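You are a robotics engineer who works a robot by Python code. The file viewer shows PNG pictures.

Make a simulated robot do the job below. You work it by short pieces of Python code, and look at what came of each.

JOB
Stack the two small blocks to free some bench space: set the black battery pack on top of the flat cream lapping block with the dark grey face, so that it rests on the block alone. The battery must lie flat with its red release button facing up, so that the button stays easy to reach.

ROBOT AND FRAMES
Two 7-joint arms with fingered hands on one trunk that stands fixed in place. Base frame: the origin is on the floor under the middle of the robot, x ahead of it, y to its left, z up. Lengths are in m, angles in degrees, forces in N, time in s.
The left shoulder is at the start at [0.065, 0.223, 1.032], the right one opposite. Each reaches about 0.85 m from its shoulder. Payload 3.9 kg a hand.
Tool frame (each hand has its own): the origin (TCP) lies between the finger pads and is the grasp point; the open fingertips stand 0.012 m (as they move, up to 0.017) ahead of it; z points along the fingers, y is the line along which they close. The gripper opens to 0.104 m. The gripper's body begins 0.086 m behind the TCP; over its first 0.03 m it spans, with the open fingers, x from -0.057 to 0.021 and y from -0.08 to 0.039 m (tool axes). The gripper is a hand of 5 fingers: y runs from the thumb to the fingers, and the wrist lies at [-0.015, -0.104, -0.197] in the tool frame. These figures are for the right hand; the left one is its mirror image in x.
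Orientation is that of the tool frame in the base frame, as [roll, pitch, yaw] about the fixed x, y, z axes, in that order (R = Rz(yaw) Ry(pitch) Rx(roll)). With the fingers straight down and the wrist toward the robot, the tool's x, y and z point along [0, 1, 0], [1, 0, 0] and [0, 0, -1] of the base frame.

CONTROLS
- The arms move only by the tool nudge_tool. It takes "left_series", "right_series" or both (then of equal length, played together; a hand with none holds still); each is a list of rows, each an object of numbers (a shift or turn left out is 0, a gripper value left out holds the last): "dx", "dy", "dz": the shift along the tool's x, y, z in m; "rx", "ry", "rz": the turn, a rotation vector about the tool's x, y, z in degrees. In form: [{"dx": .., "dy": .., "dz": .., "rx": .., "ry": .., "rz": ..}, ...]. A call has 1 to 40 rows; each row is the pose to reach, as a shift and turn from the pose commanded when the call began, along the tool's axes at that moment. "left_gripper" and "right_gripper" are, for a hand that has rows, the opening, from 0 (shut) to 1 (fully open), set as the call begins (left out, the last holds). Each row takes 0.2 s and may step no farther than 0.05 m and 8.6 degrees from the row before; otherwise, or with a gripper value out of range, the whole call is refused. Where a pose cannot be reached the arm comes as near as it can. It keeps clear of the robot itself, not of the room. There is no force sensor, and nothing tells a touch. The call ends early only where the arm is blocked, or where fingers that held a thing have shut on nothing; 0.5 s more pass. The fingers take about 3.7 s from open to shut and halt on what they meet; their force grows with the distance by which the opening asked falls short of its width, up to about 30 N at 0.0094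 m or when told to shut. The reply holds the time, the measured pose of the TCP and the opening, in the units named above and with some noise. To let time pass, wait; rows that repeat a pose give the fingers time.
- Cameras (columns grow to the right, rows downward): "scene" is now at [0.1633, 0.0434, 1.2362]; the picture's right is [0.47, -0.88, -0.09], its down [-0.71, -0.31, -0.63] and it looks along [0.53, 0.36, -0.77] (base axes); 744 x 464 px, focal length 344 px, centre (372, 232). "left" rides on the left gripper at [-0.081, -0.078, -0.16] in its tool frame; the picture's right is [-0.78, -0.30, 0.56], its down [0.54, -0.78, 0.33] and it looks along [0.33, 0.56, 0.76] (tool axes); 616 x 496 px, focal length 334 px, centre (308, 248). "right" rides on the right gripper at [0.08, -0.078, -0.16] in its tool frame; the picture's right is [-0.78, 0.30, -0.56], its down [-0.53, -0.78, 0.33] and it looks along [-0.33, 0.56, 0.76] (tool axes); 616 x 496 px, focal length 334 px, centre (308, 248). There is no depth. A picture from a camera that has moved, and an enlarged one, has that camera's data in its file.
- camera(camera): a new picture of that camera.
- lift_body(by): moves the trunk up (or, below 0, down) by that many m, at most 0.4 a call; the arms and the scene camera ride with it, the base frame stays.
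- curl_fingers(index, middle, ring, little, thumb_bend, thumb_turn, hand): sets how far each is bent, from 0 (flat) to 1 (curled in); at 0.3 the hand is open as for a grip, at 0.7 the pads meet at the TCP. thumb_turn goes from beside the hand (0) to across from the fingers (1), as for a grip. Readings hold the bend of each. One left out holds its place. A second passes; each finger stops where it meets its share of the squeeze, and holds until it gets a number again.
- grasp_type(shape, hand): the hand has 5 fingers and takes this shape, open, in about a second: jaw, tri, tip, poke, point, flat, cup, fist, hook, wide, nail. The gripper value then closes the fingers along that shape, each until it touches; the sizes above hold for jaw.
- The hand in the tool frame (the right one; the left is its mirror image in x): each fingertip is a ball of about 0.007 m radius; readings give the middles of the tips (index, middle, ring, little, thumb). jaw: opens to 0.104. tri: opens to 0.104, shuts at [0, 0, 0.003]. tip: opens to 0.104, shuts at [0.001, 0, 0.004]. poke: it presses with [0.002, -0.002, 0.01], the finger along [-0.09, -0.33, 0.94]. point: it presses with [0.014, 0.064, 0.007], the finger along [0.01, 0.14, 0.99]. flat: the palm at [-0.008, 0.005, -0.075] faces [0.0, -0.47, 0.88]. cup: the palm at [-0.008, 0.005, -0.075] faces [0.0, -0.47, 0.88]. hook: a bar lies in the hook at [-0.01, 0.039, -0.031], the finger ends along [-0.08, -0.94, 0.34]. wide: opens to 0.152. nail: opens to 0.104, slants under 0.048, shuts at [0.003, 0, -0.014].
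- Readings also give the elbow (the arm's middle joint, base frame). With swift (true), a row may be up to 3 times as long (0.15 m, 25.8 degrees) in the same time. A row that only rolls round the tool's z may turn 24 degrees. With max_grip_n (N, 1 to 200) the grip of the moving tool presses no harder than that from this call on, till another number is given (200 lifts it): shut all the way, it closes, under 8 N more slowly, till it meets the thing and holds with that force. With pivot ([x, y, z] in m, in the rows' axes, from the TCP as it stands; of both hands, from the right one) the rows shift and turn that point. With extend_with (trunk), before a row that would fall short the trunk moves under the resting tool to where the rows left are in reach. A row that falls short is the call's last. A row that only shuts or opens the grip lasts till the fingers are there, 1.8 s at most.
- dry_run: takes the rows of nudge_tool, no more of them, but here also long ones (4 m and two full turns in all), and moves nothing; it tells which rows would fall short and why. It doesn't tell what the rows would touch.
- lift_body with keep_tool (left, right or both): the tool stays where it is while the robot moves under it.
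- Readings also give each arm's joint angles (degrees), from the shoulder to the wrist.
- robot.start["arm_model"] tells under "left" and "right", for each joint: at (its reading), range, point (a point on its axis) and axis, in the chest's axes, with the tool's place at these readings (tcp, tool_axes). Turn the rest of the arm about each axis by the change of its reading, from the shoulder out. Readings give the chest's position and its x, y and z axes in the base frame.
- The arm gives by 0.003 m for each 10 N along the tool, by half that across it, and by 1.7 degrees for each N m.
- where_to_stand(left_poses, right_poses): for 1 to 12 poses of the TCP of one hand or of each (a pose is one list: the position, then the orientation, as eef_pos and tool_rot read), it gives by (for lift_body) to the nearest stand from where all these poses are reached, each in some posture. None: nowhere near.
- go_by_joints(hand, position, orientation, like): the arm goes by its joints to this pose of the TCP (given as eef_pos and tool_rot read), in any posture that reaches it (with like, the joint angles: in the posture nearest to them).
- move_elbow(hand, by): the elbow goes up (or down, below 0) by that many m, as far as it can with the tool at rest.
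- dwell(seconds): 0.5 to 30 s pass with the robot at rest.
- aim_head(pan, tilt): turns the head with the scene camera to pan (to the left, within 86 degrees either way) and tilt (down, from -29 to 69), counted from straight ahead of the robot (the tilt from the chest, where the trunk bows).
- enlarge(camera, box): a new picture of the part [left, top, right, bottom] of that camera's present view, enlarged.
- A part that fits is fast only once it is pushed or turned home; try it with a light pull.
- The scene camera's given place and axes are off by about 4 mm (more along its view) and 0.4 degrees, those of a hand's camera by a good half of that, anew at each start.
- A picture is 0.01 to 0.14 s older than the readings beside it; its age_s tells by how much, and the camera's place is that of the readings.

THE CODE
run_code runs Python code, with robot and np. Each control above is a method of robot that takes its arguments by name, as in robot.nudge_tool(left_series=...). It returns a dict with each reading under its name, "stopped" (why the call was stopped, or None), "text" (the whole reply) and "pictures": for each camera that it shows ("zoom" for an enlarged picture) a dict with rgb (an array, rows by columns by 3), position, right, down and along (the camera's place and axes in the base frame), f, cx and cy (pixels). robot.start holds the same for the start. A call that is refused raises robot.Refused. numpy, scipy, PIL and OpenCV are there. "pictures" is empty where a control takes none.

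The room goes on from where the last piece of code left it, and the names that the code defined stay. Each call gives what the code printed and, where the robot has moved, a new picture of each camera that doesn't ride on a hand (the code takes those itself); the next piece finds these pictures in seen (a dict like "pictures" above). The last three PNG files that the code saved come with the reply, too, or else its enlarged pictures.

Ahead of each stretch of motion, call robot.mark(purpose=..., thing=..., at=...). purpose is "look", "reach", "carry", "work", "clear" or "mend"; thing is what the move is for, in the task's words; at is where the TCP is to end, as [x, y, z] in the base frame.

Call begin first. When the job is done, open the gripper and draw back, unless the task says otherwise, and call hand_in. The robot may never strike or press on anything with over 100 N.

Request:
begin()

```text
The code runs in /workdir/runs/start0.
time: 0.0
left_eef_pos: [0.434, 0.4216, 1.0125]
left_tool_rot: [-179.9, 0.0, 90.1]
left_width: 0.1037
left_shape: jaw
left_bend: [0.3, 0.3, 0.3, 0.3, 0.3, 0.97]
left_fingertips: [[-0.0067, 0.0586, 0.003], [0.0113, 0.0591, 0.0042], [0.0277, 0.0601, 0.0], [0.0425, 0.057, -0.0188], [0.0002, -0.059, 0.0018]]
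left_joint angles: [62.1, 75.5, -6.6, 113.0, 79.8, -102.6, 24.5]
left_elbow: [0.1436, 0.5406, 0.9925]
right_eef_pos: [0.5604, -0.0033, 1.0355]
right_tool_rot: [-179.9, 0.1, 90.1]
right_width: 0.1036
right_shape: jaw
right_bend: [0.3, 0.3, 0.3, 0.3, 0.3, 0.97]
right_fingertips: [[0.0059, 0.0574, 0.0032], [-0.011, 0.0591, 0.0043], [-0.0282, 0.0589, 0.0002], [-0.0431, 0.0575, -0.019], [-0.0002, -0.0588, 0.0016]]
right_joint angles: [117.5, 15.3, -74.8, 87.6, -110.4, 98.1, -111.9]
right_elbow: [0.373, -0.2893, 1.1267]
trunk travel left (down, up): [-0.159, 0.233]
chest position: [0.0279, 0.002, 1.039]
chest axes: [[0.9811, 0.0, -0.1934], [-0.0004, 1.0, -0.0019], [0.1934, 0.0019, 0.9811]]
head pan, tilt: [28.6, 40.6]
at 0 s; pictures: scene
```

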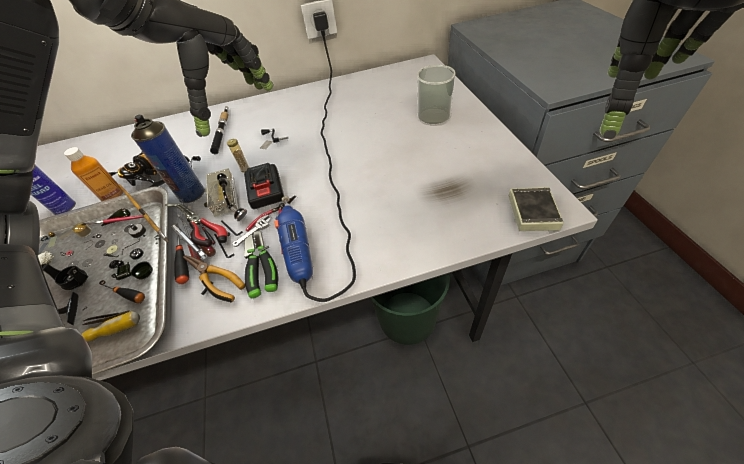

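```python
from PIL import Image
s=robot.start
print(s.keys())
p=s['pictures']['scene']
print({k:v for k,v in p.items() if k!='rgb'})
z1=robot.enlarge(camera='scene',box=[205,135,325,235])
z2=robot.enlarge(camera='scene',box=[485,165,595,250])
for z in (z1,z2):
    print({k:v for k,v in z['pictures']['zoom'].items() if k!='rgb'}, z['pictures']['zoom']['rgb'].shape)
print(s['arm_model'])
```

```text
dict_keys(['stopped', 'text', 'time', 'left_eef_pos', 'left_tool_rot', 'left_width', 'left_shape', 'left_bend', 'left_fingertips', 'left_joint angles', 'left_elbow', 'right_eef_pos', 'right_tool_rot', 'right_width', 'right_shape', 'right_bend', 'right_fingertips', 'right_joint angles', 'right_elbow', 'trunk travel left (down, up)', 'chest position', 'chest axes', 'head pan, tilt', 'pictures', 'arm_model'])
{'position': array([0.1633, 0.0434, 1.2362]), 'right': array([ 0.4702, -0.8779, -0.091 ]), 'down': array([-0.7072, -0.3131, -0.6339]), 'along': array([ 0.528 ,  0.3624, -0.768 ]), 'f': 344.5, 'cx': 372.0, 'cy': 232.0, 'age_s': 0.09}
{'position': array([0.1633, 0.0434, 1.2362]), 'right': array([ 0.4702, -0.8779, -0.091 ]), 'down': array([-0.7072, -0.3131, -0.6339]), 'along': array([ 0.528 ,  0.3624, -0.768 ]), 'f': 1598.4, 'cx': 868.5, 'cy': 450.1, 'age_s': 0.09} (464, 744, 3)
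{'position': array([0.1633, 0.0434, 1.2362]), 'right': array([ 0.4702, -0.8779, -0.091 ]), 'down': array([-0.7072, -0.3131, -0.6339]), 'along': array([ 0.528 ,  0.3624, -0.768 ]), 'f': 1880.4, 'cx': -545.1, 'cy': 365.7, 'age_s': 0.09} (464, 744, 3)
{'left': {'at': [62.09, 75.49, -6.56, 113.0, 79.8, -102.59, 24.47], 'range': [[-66.0, 170.0], [-23.0, 147.0], [-147.0, 147.0], [2.0, 144.0], [-164.0, 164.0], [-115.0, 115.0], [-172.0, 172.0]], 'point': [[0.0379, 0.1516, 0.0006], [0.0379, 0.2211, 0.0008], [0.0596, 0.3163, -0.0105], [0.1216, 0.5377, -0.0204], [0.1717, 0.5161, 0.062], [0.2602, 0.4326, 0.2278], [0.3012, 0.4327, 0.1911]], 'axis': [[0.0004, -1.0, -0.0019], [0.4664, -0.0015, 0.8846], [-0.2213, -0.9684, 0.1151], [0.7975, -0.2476, -0.5501], [-0.4302, 0.4059, -0.8063], [-0.2751, -0.9097, -0.3111], [-0.7453, -0.0026, 0.6667]], 'slides': [False, False, False, False, False, False, False], 'tcp': [0.4009, 0.4182, 0.0545], 'tool_axes': [[-0.0012, 1.0, 0.0026], [0.981, 0.0007, 0.194], [0.194, 0.0028, -0.981]]}, 'right': {'at': [117.47, 15.34, -74.77, 87.61, -110.39, 98.1, -111.88], 'range': [[-66.0, 170.0], [-23.0, 147.0], [-147.0, 147.0], [2.0, 144.0], [-164.0, 164.0], [-115.0, 115.0], [-172.0, 172.0]], 'point': [[0.038, -0.1555, 0.0001], [0.0381, -0.225, -0.0001], [0.1221, -0.2511, 0.0438], [0.3202, -0.2933, 0.1531], [0.3507, -0.2105, 0.1976], [0.3795, -0.0217, 0.2739], [0.4205, -0.0216, 0.2372]], 'axis': [[0.0004, -1.0, -0.0019], [0.4629, 0.0018, -0.8864], [0.8549, -0.2651, 0.4459], [-0.5082, -0.255, 0.8227], [0.1399, 0.918, 0.371], [-0.6195, 0.3735, -0.6905], [0.745, 0.0025, -0.667]], 'slides': [False, False, False, False, False, False, False], 'tcp': [0.5202, -0.0061, 0.1006], 'tool_axes': [[-0.0013, 1.0, 0.0024], [0.9811, 0.0008, 0.1936], [0.1936, 0.0026, -0.9811]]}}
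at 0 s; pictures: 002_zoom.png, 003_zoom.png
```

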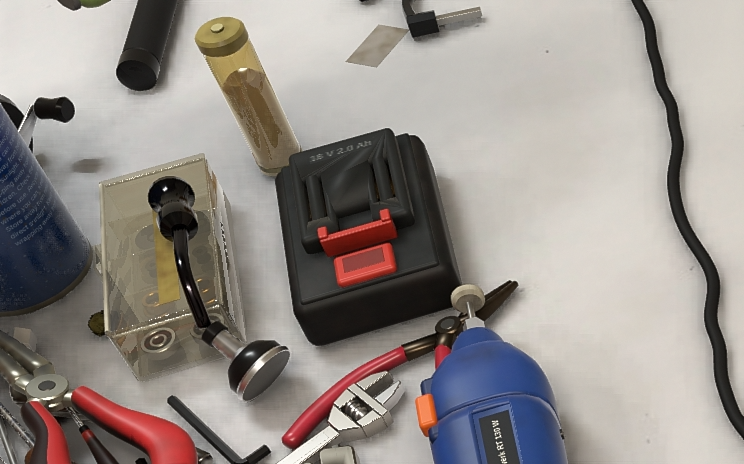

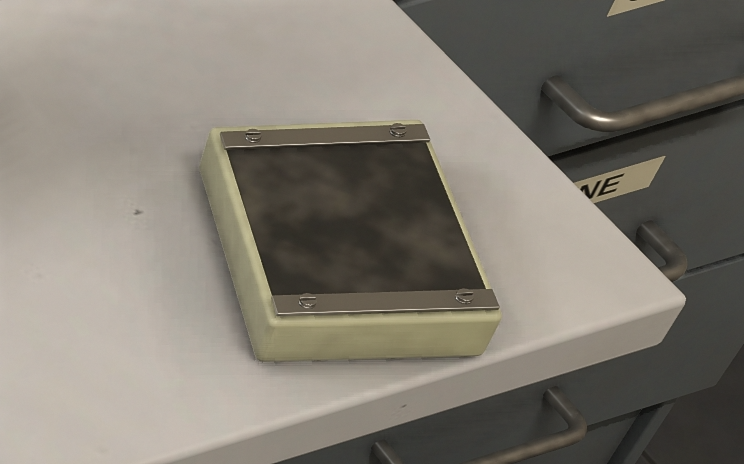

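```python
S0=p
ZB=z1['pictures']['zoom']; ZL=z2['pictures']['zoom']
L0=robot.camera(camera='left')['pictures']['left']
R0=robot.camera(camera='right')['pictures']['right']
for n,c in (('L0',L0),('R0',R0)):
    print({k:v for k,v in c.items() if k!='rgb'})
    Image.fromarray(c['rgb']).resize((1232,992),Image.LANCZOS).save(n+'.png')
Image.fromarray(S0['rgb']).resize((1488,928),Image.LANCZOS).save('S0.png')
```

```text
{'position': array([0.356 , 0.3424, 1.1731]), 'right': array([-0.2965, -0.7757, -0.5571]), 'down': array([-0.7772,  0.535 , -0.3312]), 'along': array([ 0.555 ,  0.3347, -0.7615]), 'f': 333.8, 'cx': 308.0, 'cy': 248.0, 'age_s': 0.094}
{'position': array([0.4807, 0.0791, 1.1969]), 'right': array([ 0.2983, -0.7746,  0.5576]), 'down': array([-0.7769, -0.5365, -0.3295]), 'along': array([ 0.5543, -0.335 , -0.7619]), 'f': 333.8, 'cx': 308.0, 'cy': 248.0, 'age_s': 0.084}
at 0 s; pictures: L0.png, R0.png, S0.png
```

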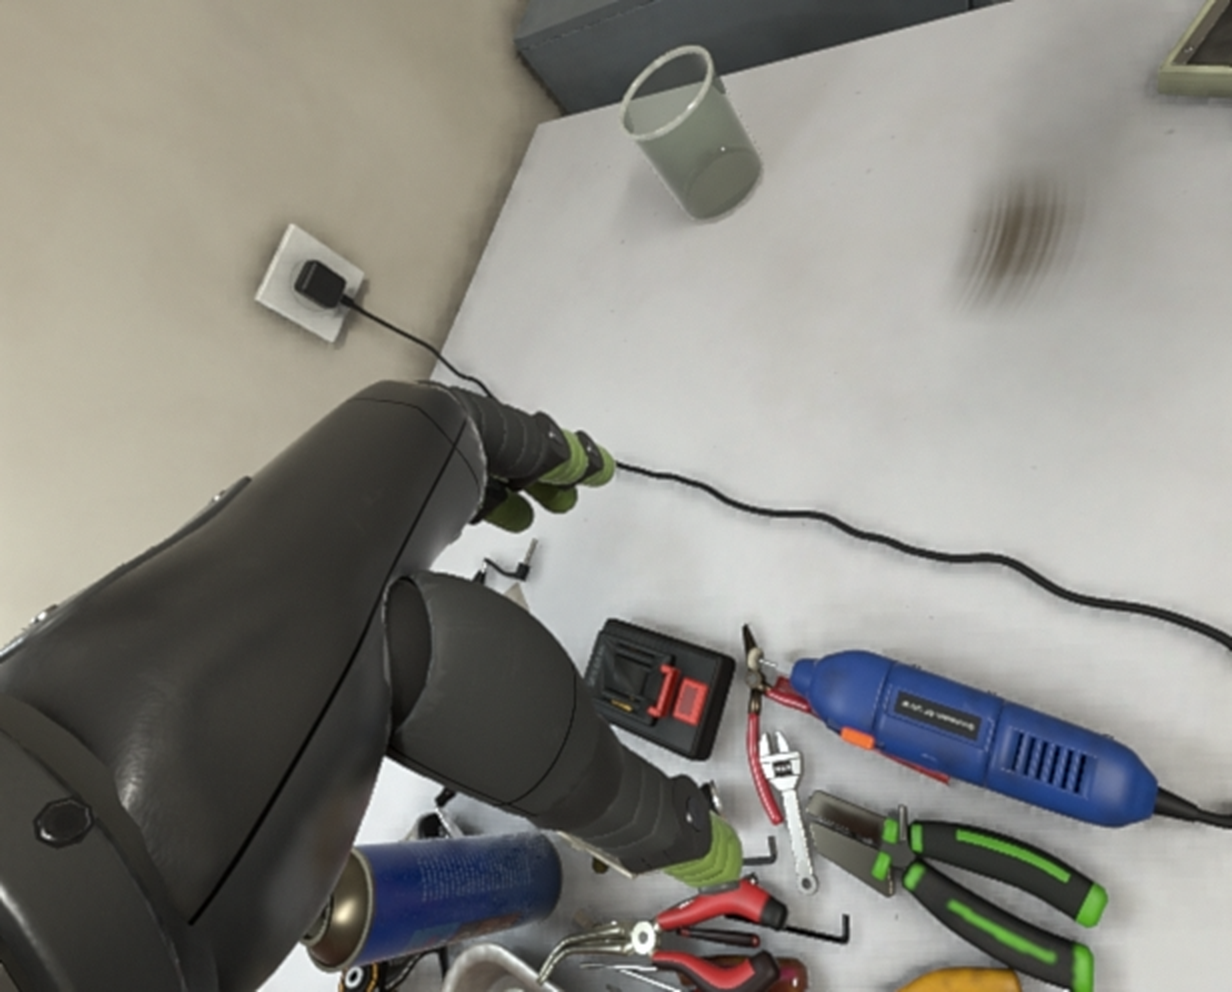

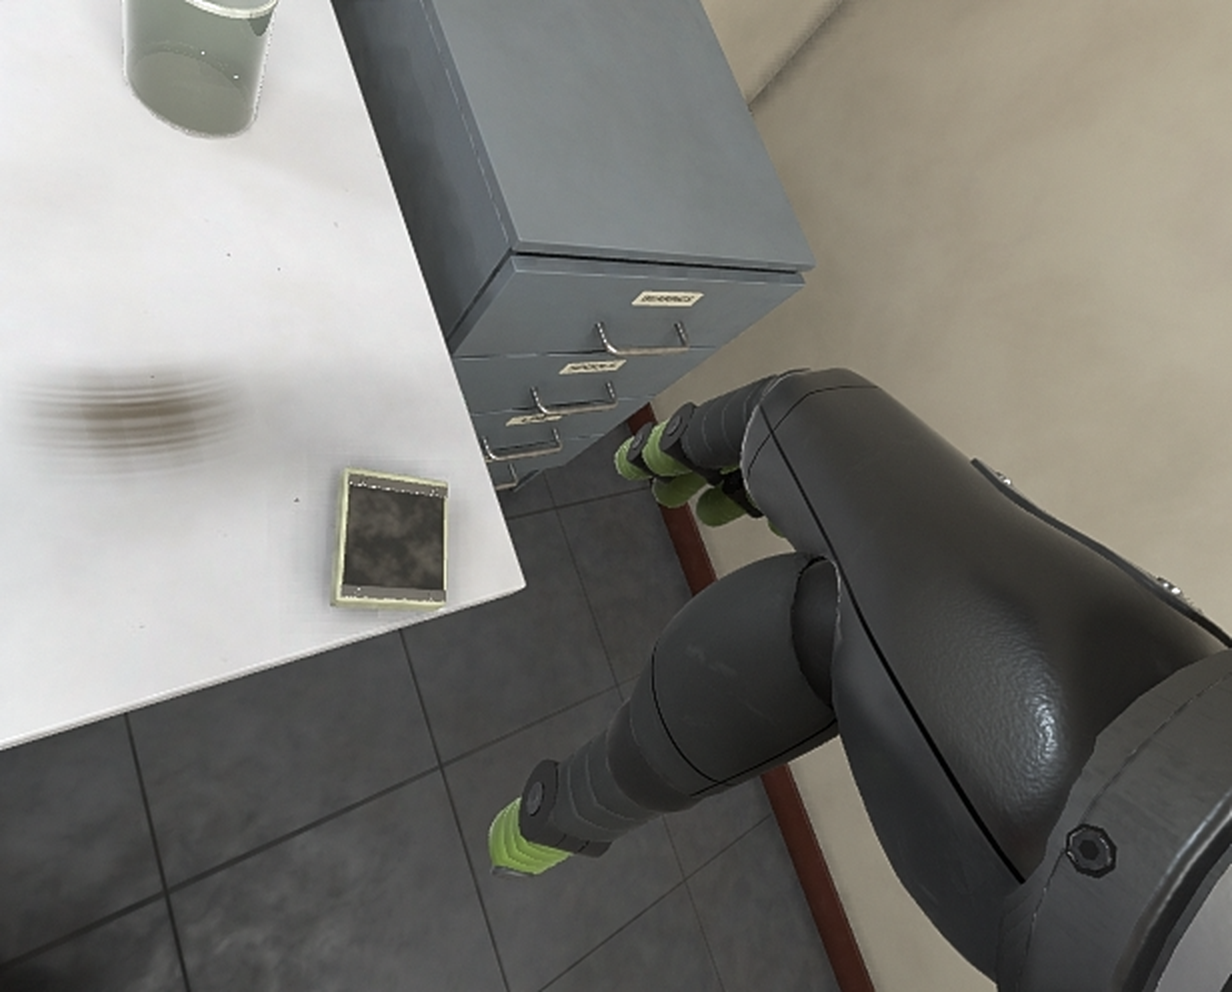

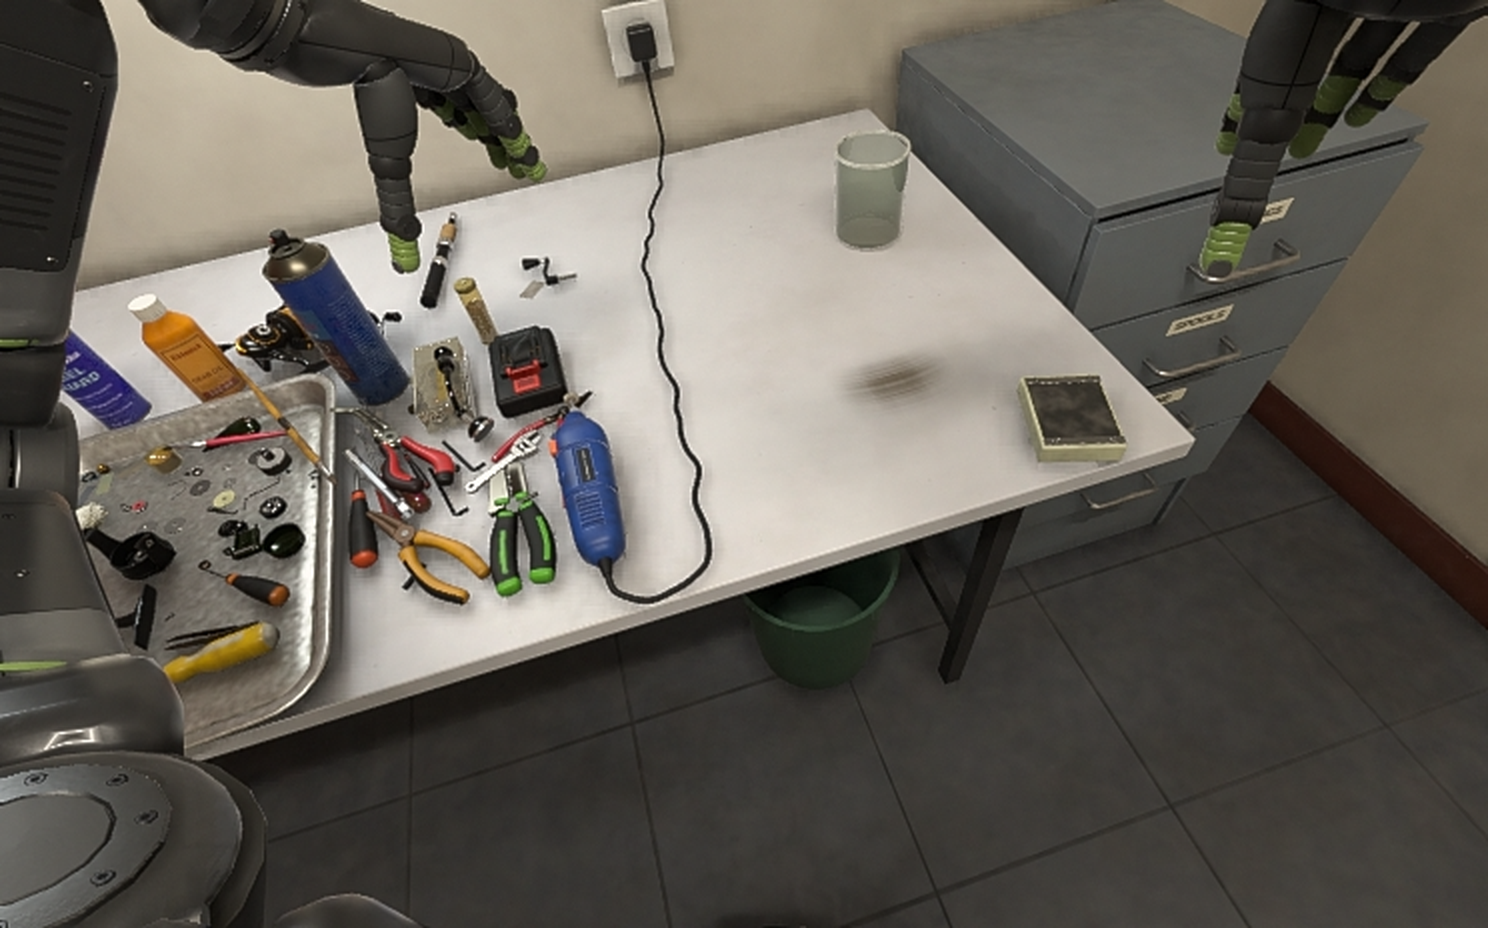

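```python
ZBL=robot.enlarge(camera='left',box=[275,290,405,395])['pictures']['zoom']
ZLR=robot.enlarge(camera='right',box=[145,220,275,325])['pictures']['zoom']
ZLL=robot.enlarge(camera='left',box=[512,0,616,84])['pictures']['zoom']
for c in (ZBL,ZLR,ZLL):
    print({k:v for k,v in c.items() if k!='rgb'},c['rgb'].shape)
```

```text
{'position': array([0.356 , 0.3424, 1.1731]), 'right': array([-0.2965, -0.7757, -0.5571]), 'down': array([-0.7772,  0.535 , -0.3312]), 'along': array([ 0.555 ,  0.3347, -0.7615]), 'f': 1576.6, 'cx': 156.8, 'cy': -198.4, 'age_s': 0.094} (496, 616, 3)
{'position': array([0.4807, 0.0791, 1.1969]), 'right': array([ 0.2983, -0.7746,  0.5576]), 'down': array([-0.7769, -0.5365, -0.3295]), 'along': array([ 0.5543, -0.335 , -0.7619]), 'f': 1576.6, 'cx': 770.9, 'cy': 132.3, 'age_s': 0.084} (496, 616, 3)
{'position': array([0.356 , 0.3424, 1.1731]), 'right': array([-0.2965, -0.7757, -0.5571]), 'down': array([-0.7772,  0.535 , -0.3312]), 'along': array([ 0.555 ,  0.3347, -0.7615]), 'f': 1970.8, 'cx': -1202.7, 'cy': 1464.4, 'age_s': 0.094} (496, 616, 3)
at 0 s; pictures: 006_zoom.png, 007_zoom.png, 008_zoom.png
```

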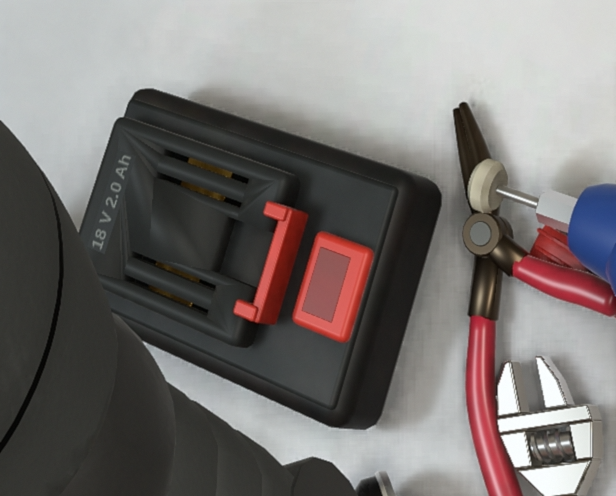

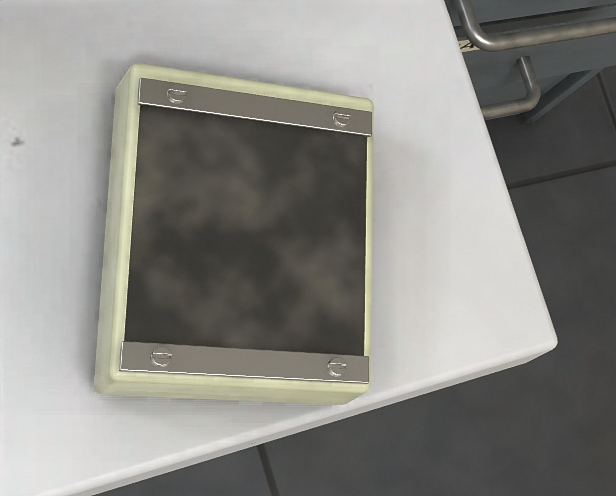

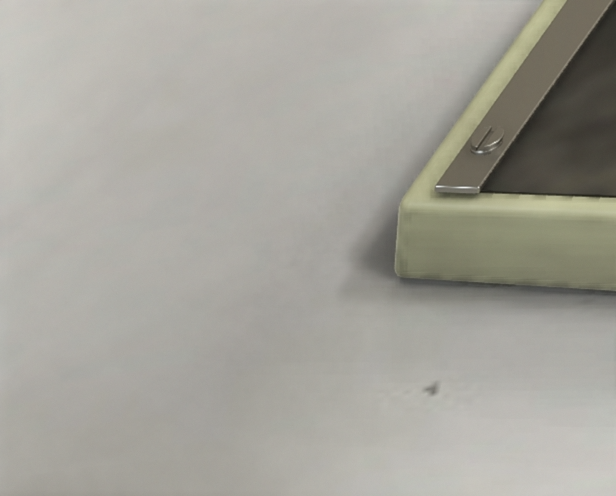

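```python
np.set_printoptions(precision=4,suppress=True,linewidth=150)
def ray(c,u,v):
    d=c['along']+c['right']*(u-c['cx'])/c['f']+c['down']*(v-c['cy'])/c['f']
    return np.array(c['position']),d/np.linalg.norm(d)
def tri(*obs):
    A=np.zeros((3,3));b=np.zeros(3);rs=[]
    for c,u,v in obs:
        o,d=ray(c,u,v);M=np.eye(3)-np.outer(d,d);A+=M;b+=M@o;rs.append((o,M))
    x=np.linalg.solve(A,b)
    return x,np.array([np.linalg.norm(M@(x-o)) for o,M in rs])
def onz(c,u,v,z):
    o,d=ray(c,u,v);return o+d*(z-o[2])/d[2]
def proj(c,P):
    q=np.array(P)-c['position'];w=q@c['along']
    return np.stack([c['cx']+c['f']*(q@c['right'])/w,c['cy']+c['f']*(q@c['down'])/w],-1)
print('speck',tri((ZL,138,212),(ZLR,17,142),(ZLL,432,389)))
print('screw FL',tri((ZL,253,134),(ZLR,177,95),(ZLL,486,139)))
print('screw FL',tri((ZL,253,134),(ZLR,177,95)))
print('screw FR',tri((ZL,398,129),(ZLR,342,118)))
print('screw NL',tri((ZL,308,299),(ZLR,162,355)))
print('screw NR',tri((ZL,465,295),(ZLR,338,367)))
print('table corner',tri((ZL,685,297),(ZLR,556,343)))
print('block base FL',tri((ZL,200,168),(ZLL,397,276)))
print('block base NL',tri((ZL,257,360),(ZLR,95,390)))
print('button corners')
print(tri((ZB,335,259),(ZBL,293,321)))
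print(tri((ZB,390,243),(ZBL,319,232)))
print(tri((ZB,397,268),(ZBL,372,249)))
print(tri((ZB,339,285),(ZBL,345,342)))
print('latch',tri((ZB,322,229),(ZBL,238,305)),tri((ZB,384,211),(ZBL,268,207)))
print('pliers pivot',tri((ZB,449,324),(ZBL,480,233)))
print('pliers tip',tri((ZB,517,283),(ZBL,463,103)))
print('text',tri((ZB,312,159),(ZBL,97,248)),tri((ZB,372,142),(ZBL,125,156)))
```

```text
speck (array([0.6619, 0.0916, 0.7399]), array([0.0031, 0.0019, 0.0014]))
screw FL (array([0.688 , 0.0639, 0.7647]), array([0.0028, 0.0017, 0.0011]))
screw FL (array([0.6852, 0.0636, 0.7691]), array([0.002, 0.002]))
screw FR (array([0.7078, 0.0208, 0.7671]), array([0.002, 0.002]))
screw NL (array([0.619 , 0.0305, 0.7679]), array([0.0018, 0.0018]))
screw NR (array([ 0.6401, -0.0126,  0.7672]), array([0.0016, 0.0016]))
table corner (array([ 0.6933, -0.0785,  0.7404]), array([0.0017, 0.0017]))
block base FL (array([0.6944, 0.0759, 0.7375]), array([0.0017, 0.0017]))
block base NL (array([0.6094, 0.0384, 0.7443]), array([0.0018, 0.0018]))
button corners
(array([0.4799, 0.534 , 0.7704]), array([0.005, 0.005]))
(array([0.4987, 0.5179, 0.7692]), array([0.0048, 0.0048]))
(array([0.4876, 0.505 , 0.7687]), array([0.0048, 0.0048]))
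(array([0.4684, 0.5218, 0.7698]), array([0.0048, 0.0048]))
latch (array([0.4887, 0.5457, 0.7768]), array([0.0046, 0.0046])) (array([0.5097, 0.5273, 0.7758]), array([0.0045, 0.0045]))
pliers pivot (array([0.4846, 0.4824, 0.7455]), array([0.0048, 0.0048]))
pliers tip (array([0.5217, 0.473 , 0.7404]), array([0.0044, 0.0044]))
text (array([0.5258, 0.5859, 0.7743]), array([0.0053, 0.0053])) (array([0.5484, 0.5687, 0.7719]), array([0.0052, 0.0052]))
at 0 s; pictures: none, as the robot has not moved
```

```python
ZB2=robot.enlarge(camera='scene',box=[203,143,327,220])['pictures']['zoom']
ZF=robot.enlarge(camera='scene',box=[170,60,300,145])['pictures']['zoom']
ZBL2=robot.enlarge(camera='left',box=[260,350,440,496])['pictures']['zoom']
```

```text
at 0 s; pictures: 009_zoom.png, 010_zoom.png, 011_zoom.png
```

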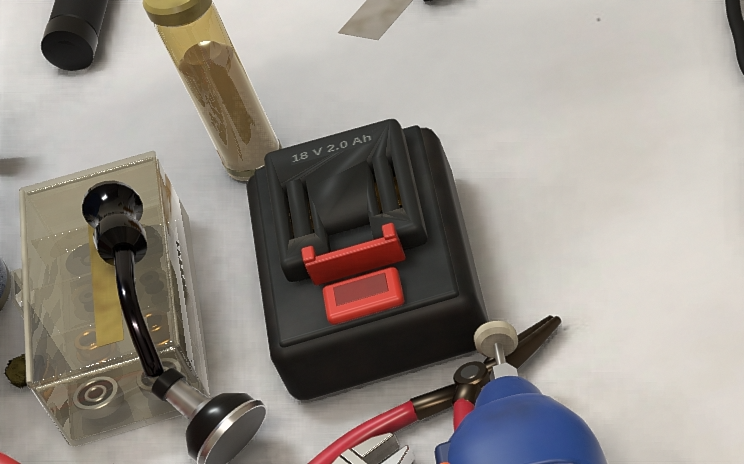

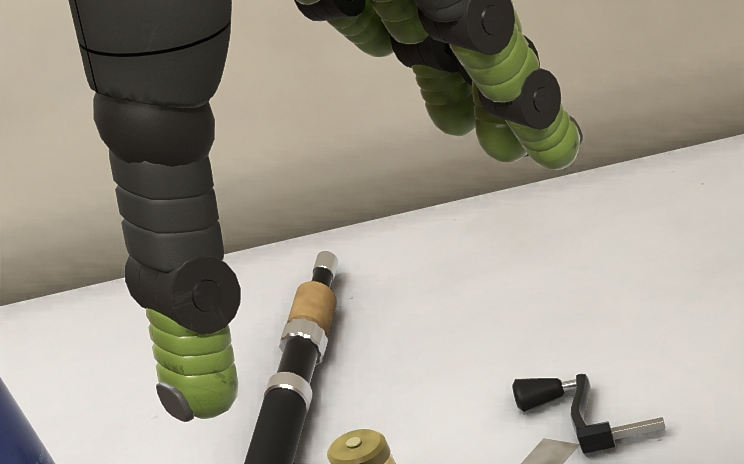

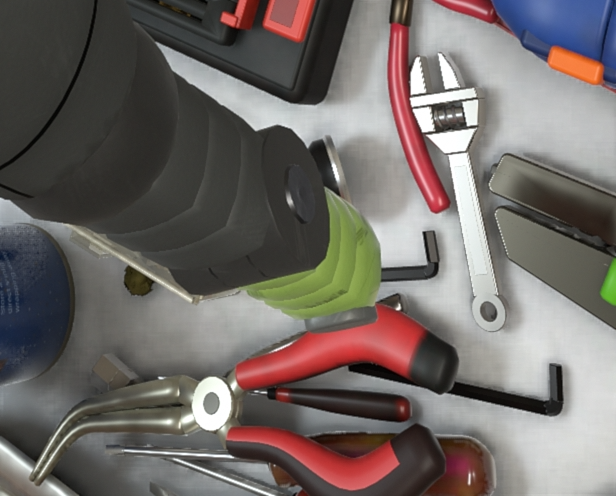

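```python
from scipy.spatial.transform import Rotation as Rot
from scipy.optimize import least_squares
import cv2
def Rof(rpy): return Rot.from_euler('xyz',rpy,degrees=True).as_matrix()
def corr(c,d):
    R=Rot.from_rotvec(d[3:]).as_matrix()
    c2=dict(c);c2['position']=c['position']+d[:3]
    for k in('right','down','along'): c2[k]=R@c[k]
    return c2
T=[
 [('s',ZL,138,212),('r',ZLR,17,142),('l',ZLL,432,389)],
 [('s',ZL,253,134),('r',ZLR,177,95),('l',ZLL,486,139)],
 [('s',ZL,398,129),('r',ZLR,342,118)],
 [('s',ZL,308,299),('r',ZLR,162,355)],
 [('s',ZL,465,295),('r',ZLR,338,367)],
 [('s',ZL,685,297),('r',ZLR,556,343)],
 [('s',ZB,335,259),('l',ZBL,293,321)],
 [('s',ZB,390,243),('l',ZBL,319,232)],
 [('s',ZB,397,268),('l',ZBL,372,249)],
 [('s',ZB,339,285),('l',ZBL,345,342)],
 [('s',ZB,322,229),('l',ZBL,238,305)],
 [('s',ZB,384,211),('l',ZBL,268,207)],
 [('s',ZB,449,324),('l',ZBL,480,233)],
 [('s',ZB,517,283),('l',ZBL,463,103)],
 [('s',ZB,312,159),('l',ZBL,97,248)],
 [('s',ZB,372,142),('l',ZBL,125,156)],
 [('s',S0,867/2,110/2),('l',L0,538/2,125/2)],
 [('s',S0,472/2,487/2),('l',ZBL2,489,312)],
 [('s',S0,466/2,510/2),('l',ZBL2,555,368)],
]
ontable=[0,5,16]
X0=np.array([tri(*[o[1:] for o in t])[0] for t in T])
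def res(x):
    D={'s':x[0:6],'l':x[6:12],'r':x[12:18]};zt=x[18];X=x[19:].reshape(-1,3);r=[]
    for i,t in enumerate(T):
        for n,c,u,v in t:
            r+=list((proj(corr(c,D[n]),X[i])-[u,v])/(2 if c['f']>500 else 0.8))
    for n,k in(('s',1),('l',.6),('r',.6)):
        r+=list(D[n][:3]/(0.004*k))+list(D[n][3:]/np.radians(0.4*k))
    r+=[(X[i,2]-zt)/0.001 for i in ontable]
    r+=[(X[17,2]-zt-0.004)/0.002,(X[18,2]-zt-0.002)/0.001,(X[13,2]-zt-0.004)/0.002]
    return np.array(r)
sol=least_squares(res,np.r_[np.zeros(18),0.74,X0.ravel()],x_scale=0.003)
x=sol.x;D={'s':x[0:6],'l':x[6:12],'r':x[12:18]};zt=x[18];X=x[19:].reshape(-1,3)
print(sol.cost,zt);print({k:(v[:3],np.degrees(v[3:])) for k,v in D.items()});print(X)
def ortho(c,x0,x1,y0,y1,z,res=0.0004,grid=0.02):
    xs=np.arange(x1,x0,-res);ys=np.arange(y1,y0,-res)
    P=np.stack([*np.meshgrid(xs,ys,indexing='ij'),np.full((len(xs),len(ys)),z)],-1)
    uv=proj(c,P).astype(np.float32)-0.5
    im=cv2.remap(c['rgb'],uv[...,0],uv[...,1],cv2.INTER_CUBIC)
    ov=im.copy()
    for gx in np.arange(np.ceil(x0/grid)*grid,x1,grid):
        r=int((x1-gx)/res);cv2.line(ov,(0,r),(len(ys),r),(0,255,255),1);cv2.putText(im,'%.2f'%gx,(2,r-2),0,0.4,(255,0,255),1)
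    for gy in np.arange(np.ceil(y0/grid)*grid,y1,grid):
        r=int((y1-gy)/res);cv2.line(ov,(r,0),(r,len(xs)),(0,255,255),1);cv2.putText(im,'%.2f'%gy,(r+2,12),0,0.4,(255,0,255),1)
    return cv2.addWeighted(im,0.75,ov,0.25,0)
Image.fromarray(ortho(corr(ZB,D['s']),0.40,0.64,0.44,0.72,0.765,0.0003)).save('o1.png')
Image.fromarray(ortho(corr(ZBL,D['l']),0.40,0.64,0.44,0.72,0.765,0.0003)).save('o2.png')
Image.fromarray(ortho(corr(ZLR,D['r']),0.56,0.76,-0.09,0.13,0.765,0.0003)).save('o3.png')
```

```text
3.0048570520539397 0.7434591112741633
{'s': (array([-0.0035,  0.0009,  0.0022]), array([0.1099, 0.0108, 0.3594])), 'l': (array([ 0.0015, -0.001 , -0.0005]), array([-0.0271, -0.0002, -0.0509])), 'r': (array([-0.0002,  0.0006, -0.0003]), array([ 0.042 ,  0.0357, -0.0054]))}
[[ 0.6589  0.094   0.7438]
 [ 0.6847  0.0667  0.7687]
 [ 0.7059  0.024   0.7684]
 [ 0.6181  0.0333  0.7678]
 [ 0.6387 -0.0097  0.768 ]
 [ 0.6906 -0.0747  0.7433]
 [ 0.4759  0.5331  0.7752]
 [ 0.4941  0.5163  0.7752]
 [ 0.4833  0.5038  0.7743]
 [ 0.4647  0.5212  0.7743]
 [ 0.4846  0.5442  0.782 ]
 [ 0.5047  0.5251  0.7824]
 [ 0.4805  0.4816  0.7511]
 [ 0.5165  0.4716  0.7476]
 [ 0.5204  0.5833  0.7806]
 [ 0.5417  0.5651  0.7799]
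 [ 1.2122  0.4479  0.7435]
 [ 0.3649  0.5032  0.7473]
 [ 0.344   0.4904  0.7453]]
at 0 s; pictures: o1.png, o2.png, o3.png
```

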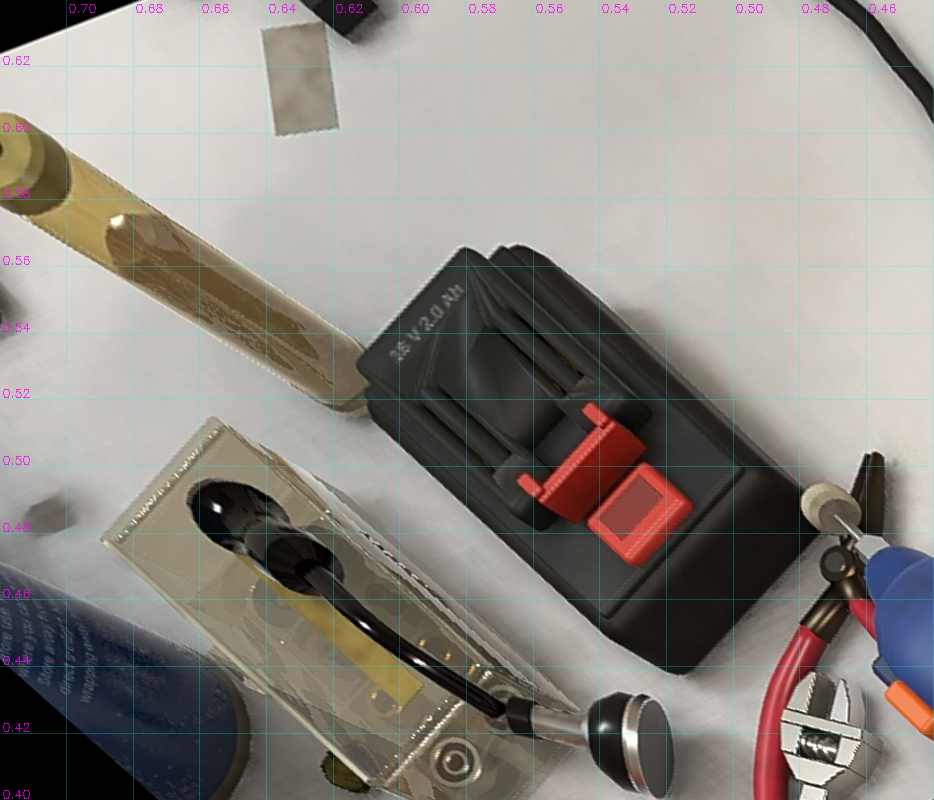

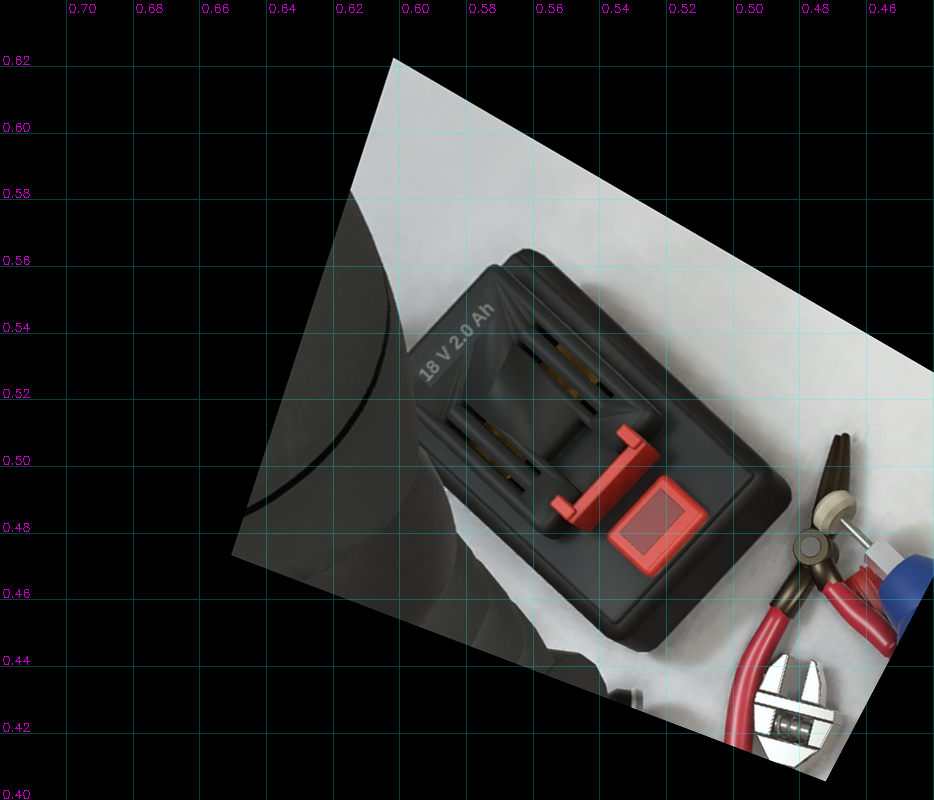

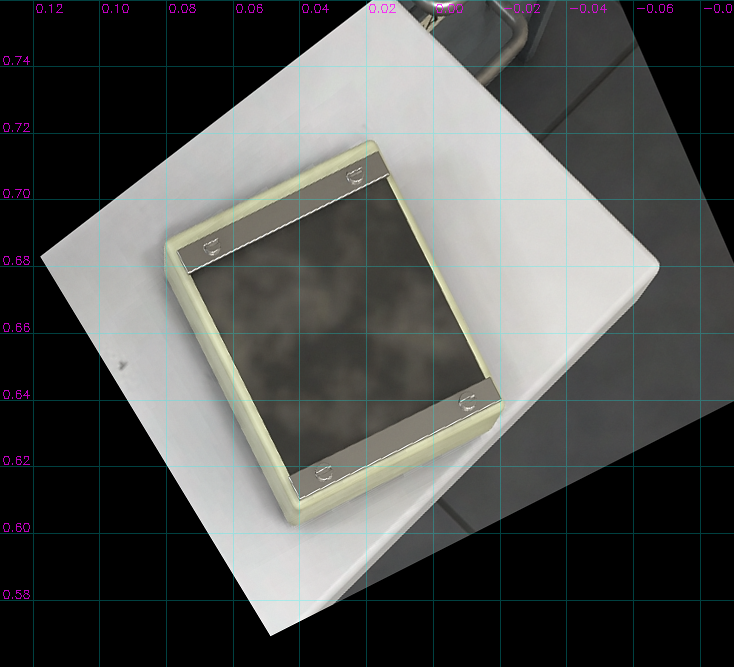

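```python
cs=lambda c:corr(c,D['s']); cl=lambda c:corr(c,D['l']); cr=lambda c:corr(c,D['r'])
BC=np.array([0.505,0.546,zt]);ba=np.radians(47)
ea=np.array([np.cos(ba),np.sin(ba),0]);eb=np.array([-np.sin(ba),np.cos(ba),0])
def loc(P): q=np.array(P)-BC;return np.array([q@ea,q@eb,q[2]])
c=cs(ZB2)
for n,u,v in [('box NR bot',208,392),('box FR bot',188,215),('box NL bot',70,446),('bat NL bot',298,402),('bat NR bot',490,340),('vial near bot',247,182)]:
    P=onz(c,u,v,zt);print(n,P,loc(P))
for z in (0.77,0.775,0.78,0.785):
    print(z,[loc(onz(c,u,v,z)) for u,v in [(156,152),(21,189),(27,385),(180,340)]])
for z in (0.80,0.81,0.82,0.83):
    print('vial top',z,loc(onz(cs(ZB),219,30,z)))
print('can bottom', onz(cs(S0),380/2,385/2,zt), onz(cl(L0),535/2,880/2,zt))
print('can shoulder',tri((cs(S0),297/2,262/2),(cl(L0),340/2,908/2)))
for z in (0.9,0.92,0.94,0.96):
    print('can top',z,onz(cs(S0),279/2,235/2,z))
print('knob',tri((cs(ZB2),233,432),(cl(ZBL2),333,182)))
print('wheel',tri((cs(ZB2),496,336),(cl(ZBL),487,186)), loc(tri((cs(ZB2),496,336),(cl(ZBL),487,186))[0]))
ZC=robot.enlarge(camera='scene',box=[100,100,290,225])['pictures']['zoom']
ZA=robot.enlarge(camera='scene',box=[0,0,290,180])['pictures']['zoom']
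ZCL=robot.enlarge(camera='left',box=[130,370,300,496])['pictures']['zoom']
```

```text
box NR bot [0.4399 0.5701 0.7435] [-0.0268  0.0641  0.    ]
box FR bot [0.508  0.6439 0.7435] [0.0737 0.0645 0.    ]
box NL bot [0.4001 0.5979 0.7435] [-0.0336  0.1121  0.    ]
bat NL bot [0.4493 0.5365 0.7435] [-0.0449  0.0342  0.    ]
bat NR bot [0.501  0.4921 0.7435] [-0.0422 -0.0339  0.    ]
vial near bot [0.5319 0.6353 0.7435] [0.0837 0.0412 0.    ]
0.77 [array([0.0796, 0.0654, 0.0265]), array([0.0797, 0.115 , 0.0265]), array([-0.0286,  0.1146,  0.0265]), array([-0.0281,  0.0632,  0.0265])]
0.775 [array([0.0723, 0.0638, 0.0315]), array([0.0724, 0.1129, 0.0315]), array([-0.0347,  0.1124,  0.0315]), array([-0.0342,  0.0616,  0.0315])]
0.78 [array([0.065 , 0.0621, 0.0365]), array([0.0651, 0.1107, 0.0365]), array([-0.0408,  0.1102,  0.0365]), array([-0.0404,  0.06  ,  0.0365])]
0.785 [array([0.0577, 0.0605, 0.0415]), array([0.0578, 0.1085, 0.0415]), array([-0.047 ,  0.108 ,  0.0415]), array([-0.0465,  0.0583,  0.0415])]
vial top 0.8 [0.1315 0.0434 0.0565]
vial top 0.81 [0.1148 0.0403 0.0665]
vial top 0.82 [0.0981 0.0373 0.0765]
vial top 0.83 [0.0813 0.0343 0.0865]
can bottom [0.4321 0.7079 0.7435] [0.4276 0.6984 0.7435]
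can shoulder (array([0.4291, 0.6966, 0.9073]), array([0.0002, 0.0002]))
can top 0.9 [0.4606 0.7724 0.9   ]
can top 0.92 [0.4428 0.7294 0.92  ]
can top 0.94 [0.4251 0.6863 0.94  ]
can top 0.96 [0.4073 0.6433 0.96  ]
knob (array([0.4208, 0.5358, 0.7567]), array([0.0014, 0.0014]))
wheel (array([0.4855, 0.4684, 0.769 ]), array([0.0003, 0.0003])) [-0.07   -0.0387  0.0255]
at 0 s; pictures: 012_zoom.png, 013_zoom.png, 014_zoom.png
```

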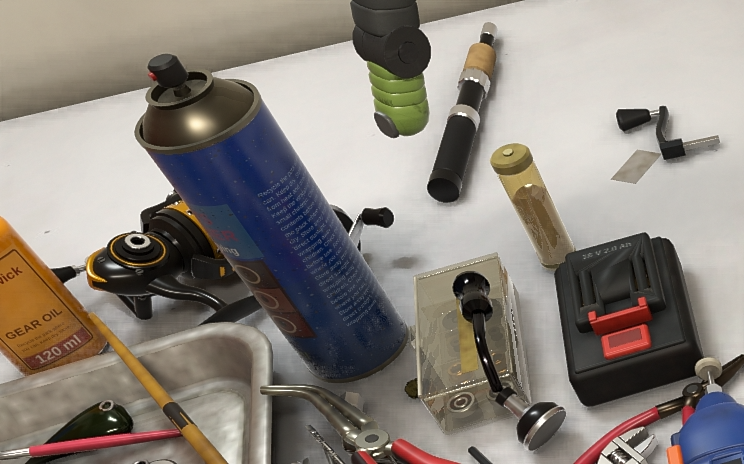

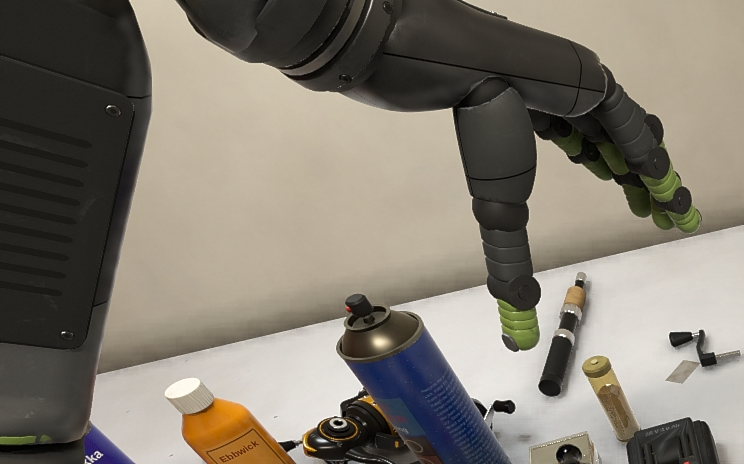

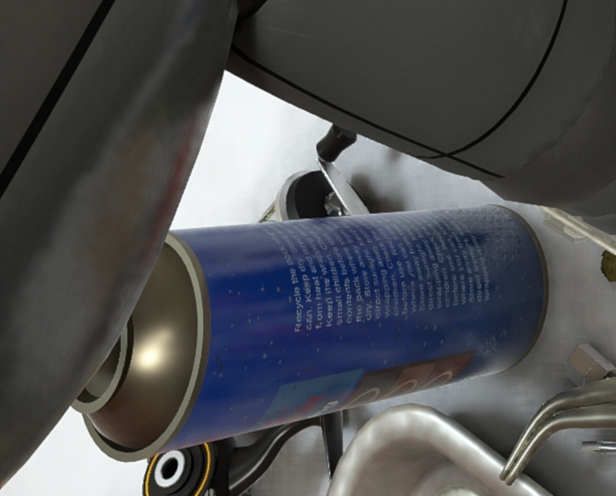

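```python
def plane(c,o,e1,e2,r1,r2,res=0.0004,grid=0.02):
    a=np.arange(r1[0],r1[1],res);b=np.arange(r2[0],r2[1],res)
    P=o+a[None,:,None]*e1+b[:,None,None]*e2
    uv=proj(c,P).astype(np.float32)-0.5
    im=cv2.remap(c['rgb'],uv[...,0],uv[...,1],cv2.INTER_CUBIC)
    im=(255*(im/255.)**0.6).astype(np.uint8)
    ov=im.copy()
    for g in np.arange(np.ceil(r2[0]/grid)*grid,r2[1],grid):
        r=int((g-r2[0])/res);cv2.line(ov,(0,r),(len(a),r),(0,255,255),1);cv2.putText(im,'%.2f'%g,(2,r-2),0,0.4,(255,0,255),1)
    for g in np.arange(np.ceil(r1[0]/grid)*grid,r1[1],grid):
        r=int((g-r1[0])/res);cv2.line(ov,(r,0),(r,len(b)),(0,255,255),1);cv2.putText(im,'%.2f'%g,(r+2,12),0,0.4,(255,0,255),1)
    return cv2.addWeighted(im,0.75,ov,0.25,0)
RL=Rof(s['left_tool_rot']);PL=np.array(s['left_eef_pos'])
Image.fromarray(plane(cs(ZA),PL,RL[:,1],RL[:,2],(-0.2,0.12),(-0.26,0.04))).save('h1.png')
def fk(hand,q,st):
    m=s['arm_model'][hand];C=np.array(st['chest axes']).T;c0=np.array(st['chest position'])
    R=np.eye(3);t=np.zeros(3);pts=[];axs=[]
    for i in range(7):
        p_=np.array(m['point'][i]);a=np.array(m['axis'][i]);a/=np.linalg.norm(a)
        pts.append(c0+C@(R@p_+t));axs.append(C@R@a)
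        Ri=Rot.from_rotvec(a*np.radians(q[i]-m['at'][i])).as_matrix()
        t=t+R@(p_-Ri@p_);R=R@Ri
    return c0+C@(R@np.array(m['tcp'])+t),C@R@np.array(m['tool_axes']).T,np.array(pts),np.array(axs)
P_,R_,pts,axs=fk('left',s['left_joint angles'],s)
print(P_,R_);print((pts-P_)@R_);print(axs@R_)
def Rdown(th,tilt=0,lean=0):
    return Rof([180,0,90+th])@Rot.from_rotvec(np.radians([tilt,0,0])).as_matrix()@Rot.from_rotvec(np.radians([0,lean,0])).as_matrix()
def row(P0,R0_,P,R):
    d=R0_.T@(np.array(P)-P0);r=Rot.from_matrix(R0_.T@R).as_rotvec(degrees=True)
    return dict(zip(('dx','dy','dz','rx','ry','rz'),map(float,[*d,*r])))
for th1,th2 in((-43,-63.4),(47,26.6)):
    way=[([0.505,0.546,0.88],Rdown(th1)),([0.505,0.546,0.758],Rdown(th1)),([0.505,0.546,0.86],Rdown(th1)),([0.662,0.029,0.84],Rdown(th2)),([0.662,0.029,0.782],Rdown(th2))]
    print(robot.dry_run(left_series=[row(PL,RL,*w) for w in way])['text'])
```

```text
[0.4316 0.4203 1.014 ] [[-0.0016  1.     -0.0001]
 [ 1.      0.0016  0.0009]
 [ 0.0009 -0.0001 -1.    ]]
[[-0.2661 -0.3668 -0.0182]
 [-0.1966 -0.3667 -0.0182]
 [-0.1015 -0.3475 -0.0027]
 [ 0.1198 -0.2884  0.0196]
 [ 0.0983 -0.2233 -0.0515]
 [ 0.015  -0.1044 -0.1973]
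 [ 0.015  -0.0713 -0.1533]]
[[-1.     -0.0011 -0.0009]
 [-0.0001  0.6285 -0.7778]
 [-0.9678 -0.1959 -0.1583]
 [-0.2501  0.6755  0.6936]
 [ 0.4048 -0.5779  0.7087]
 [-0.9099 -0.3312  0.2495]
 [ 0.     -0.6018 -0.7986]]
every row is in reach
left fingertips at the last pose, as now bent (base frame): [[0.681, -0.026, 0.781], [0.696, -0.02, 0.78], [0.712, -0.013, 0.784], [0.724, -0.004, 0.803], [0.634, 0.081, 0.781]]
left hand would fall short: row 4 (row 4: the arm would meet the other arm; short by 0.013 m and 0.0 degrees; another posture of the arm reaches the last pose; with extend_with the robot looks for a place from which the rows are in reach)
left fingertips at the last pose, as now bent (base frame): [[0.715, 0.049, 0.781], [0.708, 0.064, 0.78], [0.701, 0.08, 0.784], [0.692, 0.092, 0.803], [0.607, 0.002, 0.781]]
at 0 s; pictures: scene, h1.png
```

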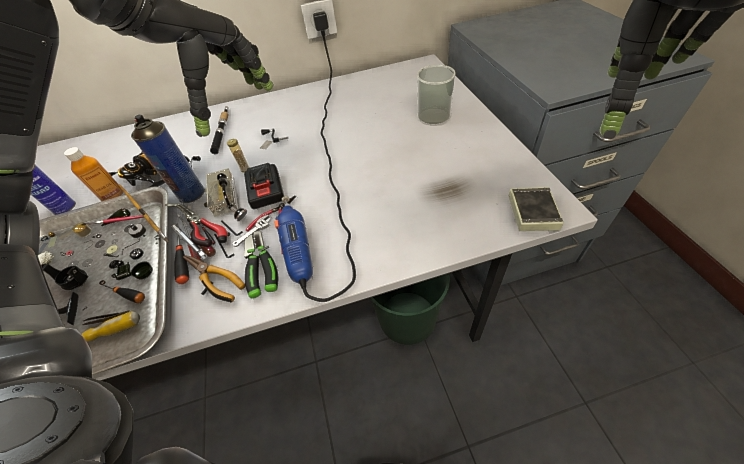

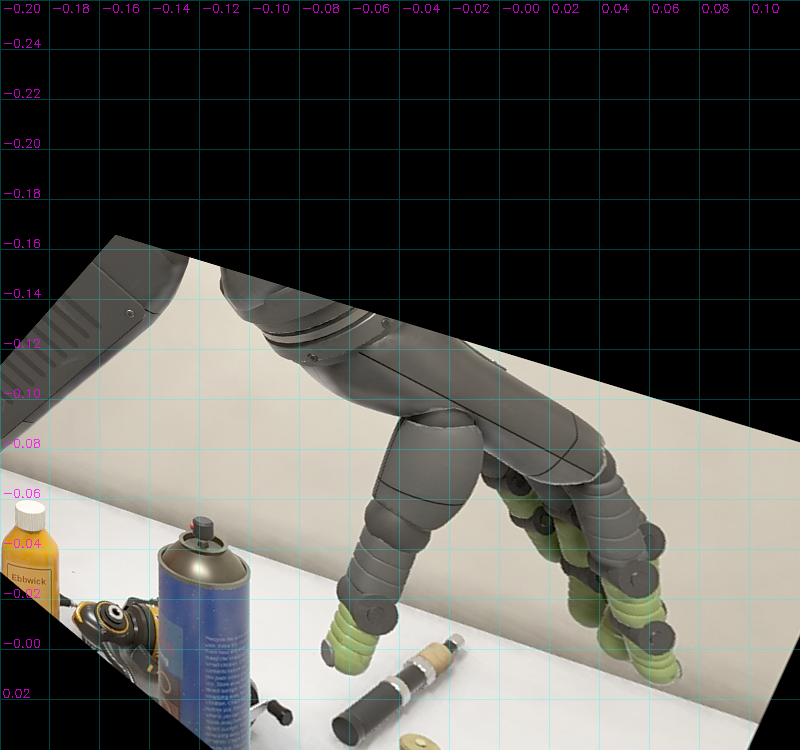

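```python
def boxpts(cx,cy,yaw,L,W,z0,z1):
    a=np.radians(yaw);e1=np.array([np.cos(a),np.sin(a),0]);e2=np.array([-np.sin(a),np.cos(a),0])
    return np.array([np.array([cx,cy,z])+e1*L/2*i+e2*W/2*j for z in(z0,z1) for i,j in((-1,-1),(1,-1),(1,1),(-1,1))])
def draw(c,boxes,k=1.5,gam=0.6):
    im=cv2.resize((255*(c['rgb']/255.)**gam).astype(np.uint8),None,fx=k,fy=k,interpolation=cv2.INTER_CUBIC)
    for B in boxes:
        uv=proj(c,B)*k
        for i,j in[(0,1),(1,2),(2,3),(3,0),(4,5),(5,6),(6,7),(7,4),(0,4),(1,5),(2,6),(3,7)]:
            cv2.line(im,tuple(np.round(uv[i]).astype(int)),tuple(np.round(uv[j]).astype(int)),(0,255,0),1,cv2.LINE_AA)
    return Image.fromarray(im)
B=boxpts(0.5055,0.5475,47.3,0.093,0.067,zt,0.770)
draw(cs(ZB2),[B]).save('b1.png');draw(cl(ZBL),[B]).save('b2.png')
way=[([0.503,0.545,0.85],Rdown(-43,0,10)),([0.503,0.545,0.758],Rdown(-43,0,10)),([0.505,0.546,0.84],Rdown(-43,0,10)),([0.662,0.029,0.82],Rdown(-63.4,0,10)),([0.662,0.029,0.782],Rdown(-63.4,0,10)),([0.662,0.029,0.85],Rdown(-63.4,0,10))]
print(robot.dry_run(left_series=[row(PL,RL,*w) for w in way])['text'])
```

```text
every row is in reach
left fingertips at the last pose, as now bent (base frame): [[0.681, -0.026, 0.848], [0.697, -0.02, 0.85], [0.712, -0.013, 0.856], [0.72, -0.005, 0.878], [0.634, 0.081, 0.85]]
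at 0 s; pictures: scene, b1.png, b2.png
```

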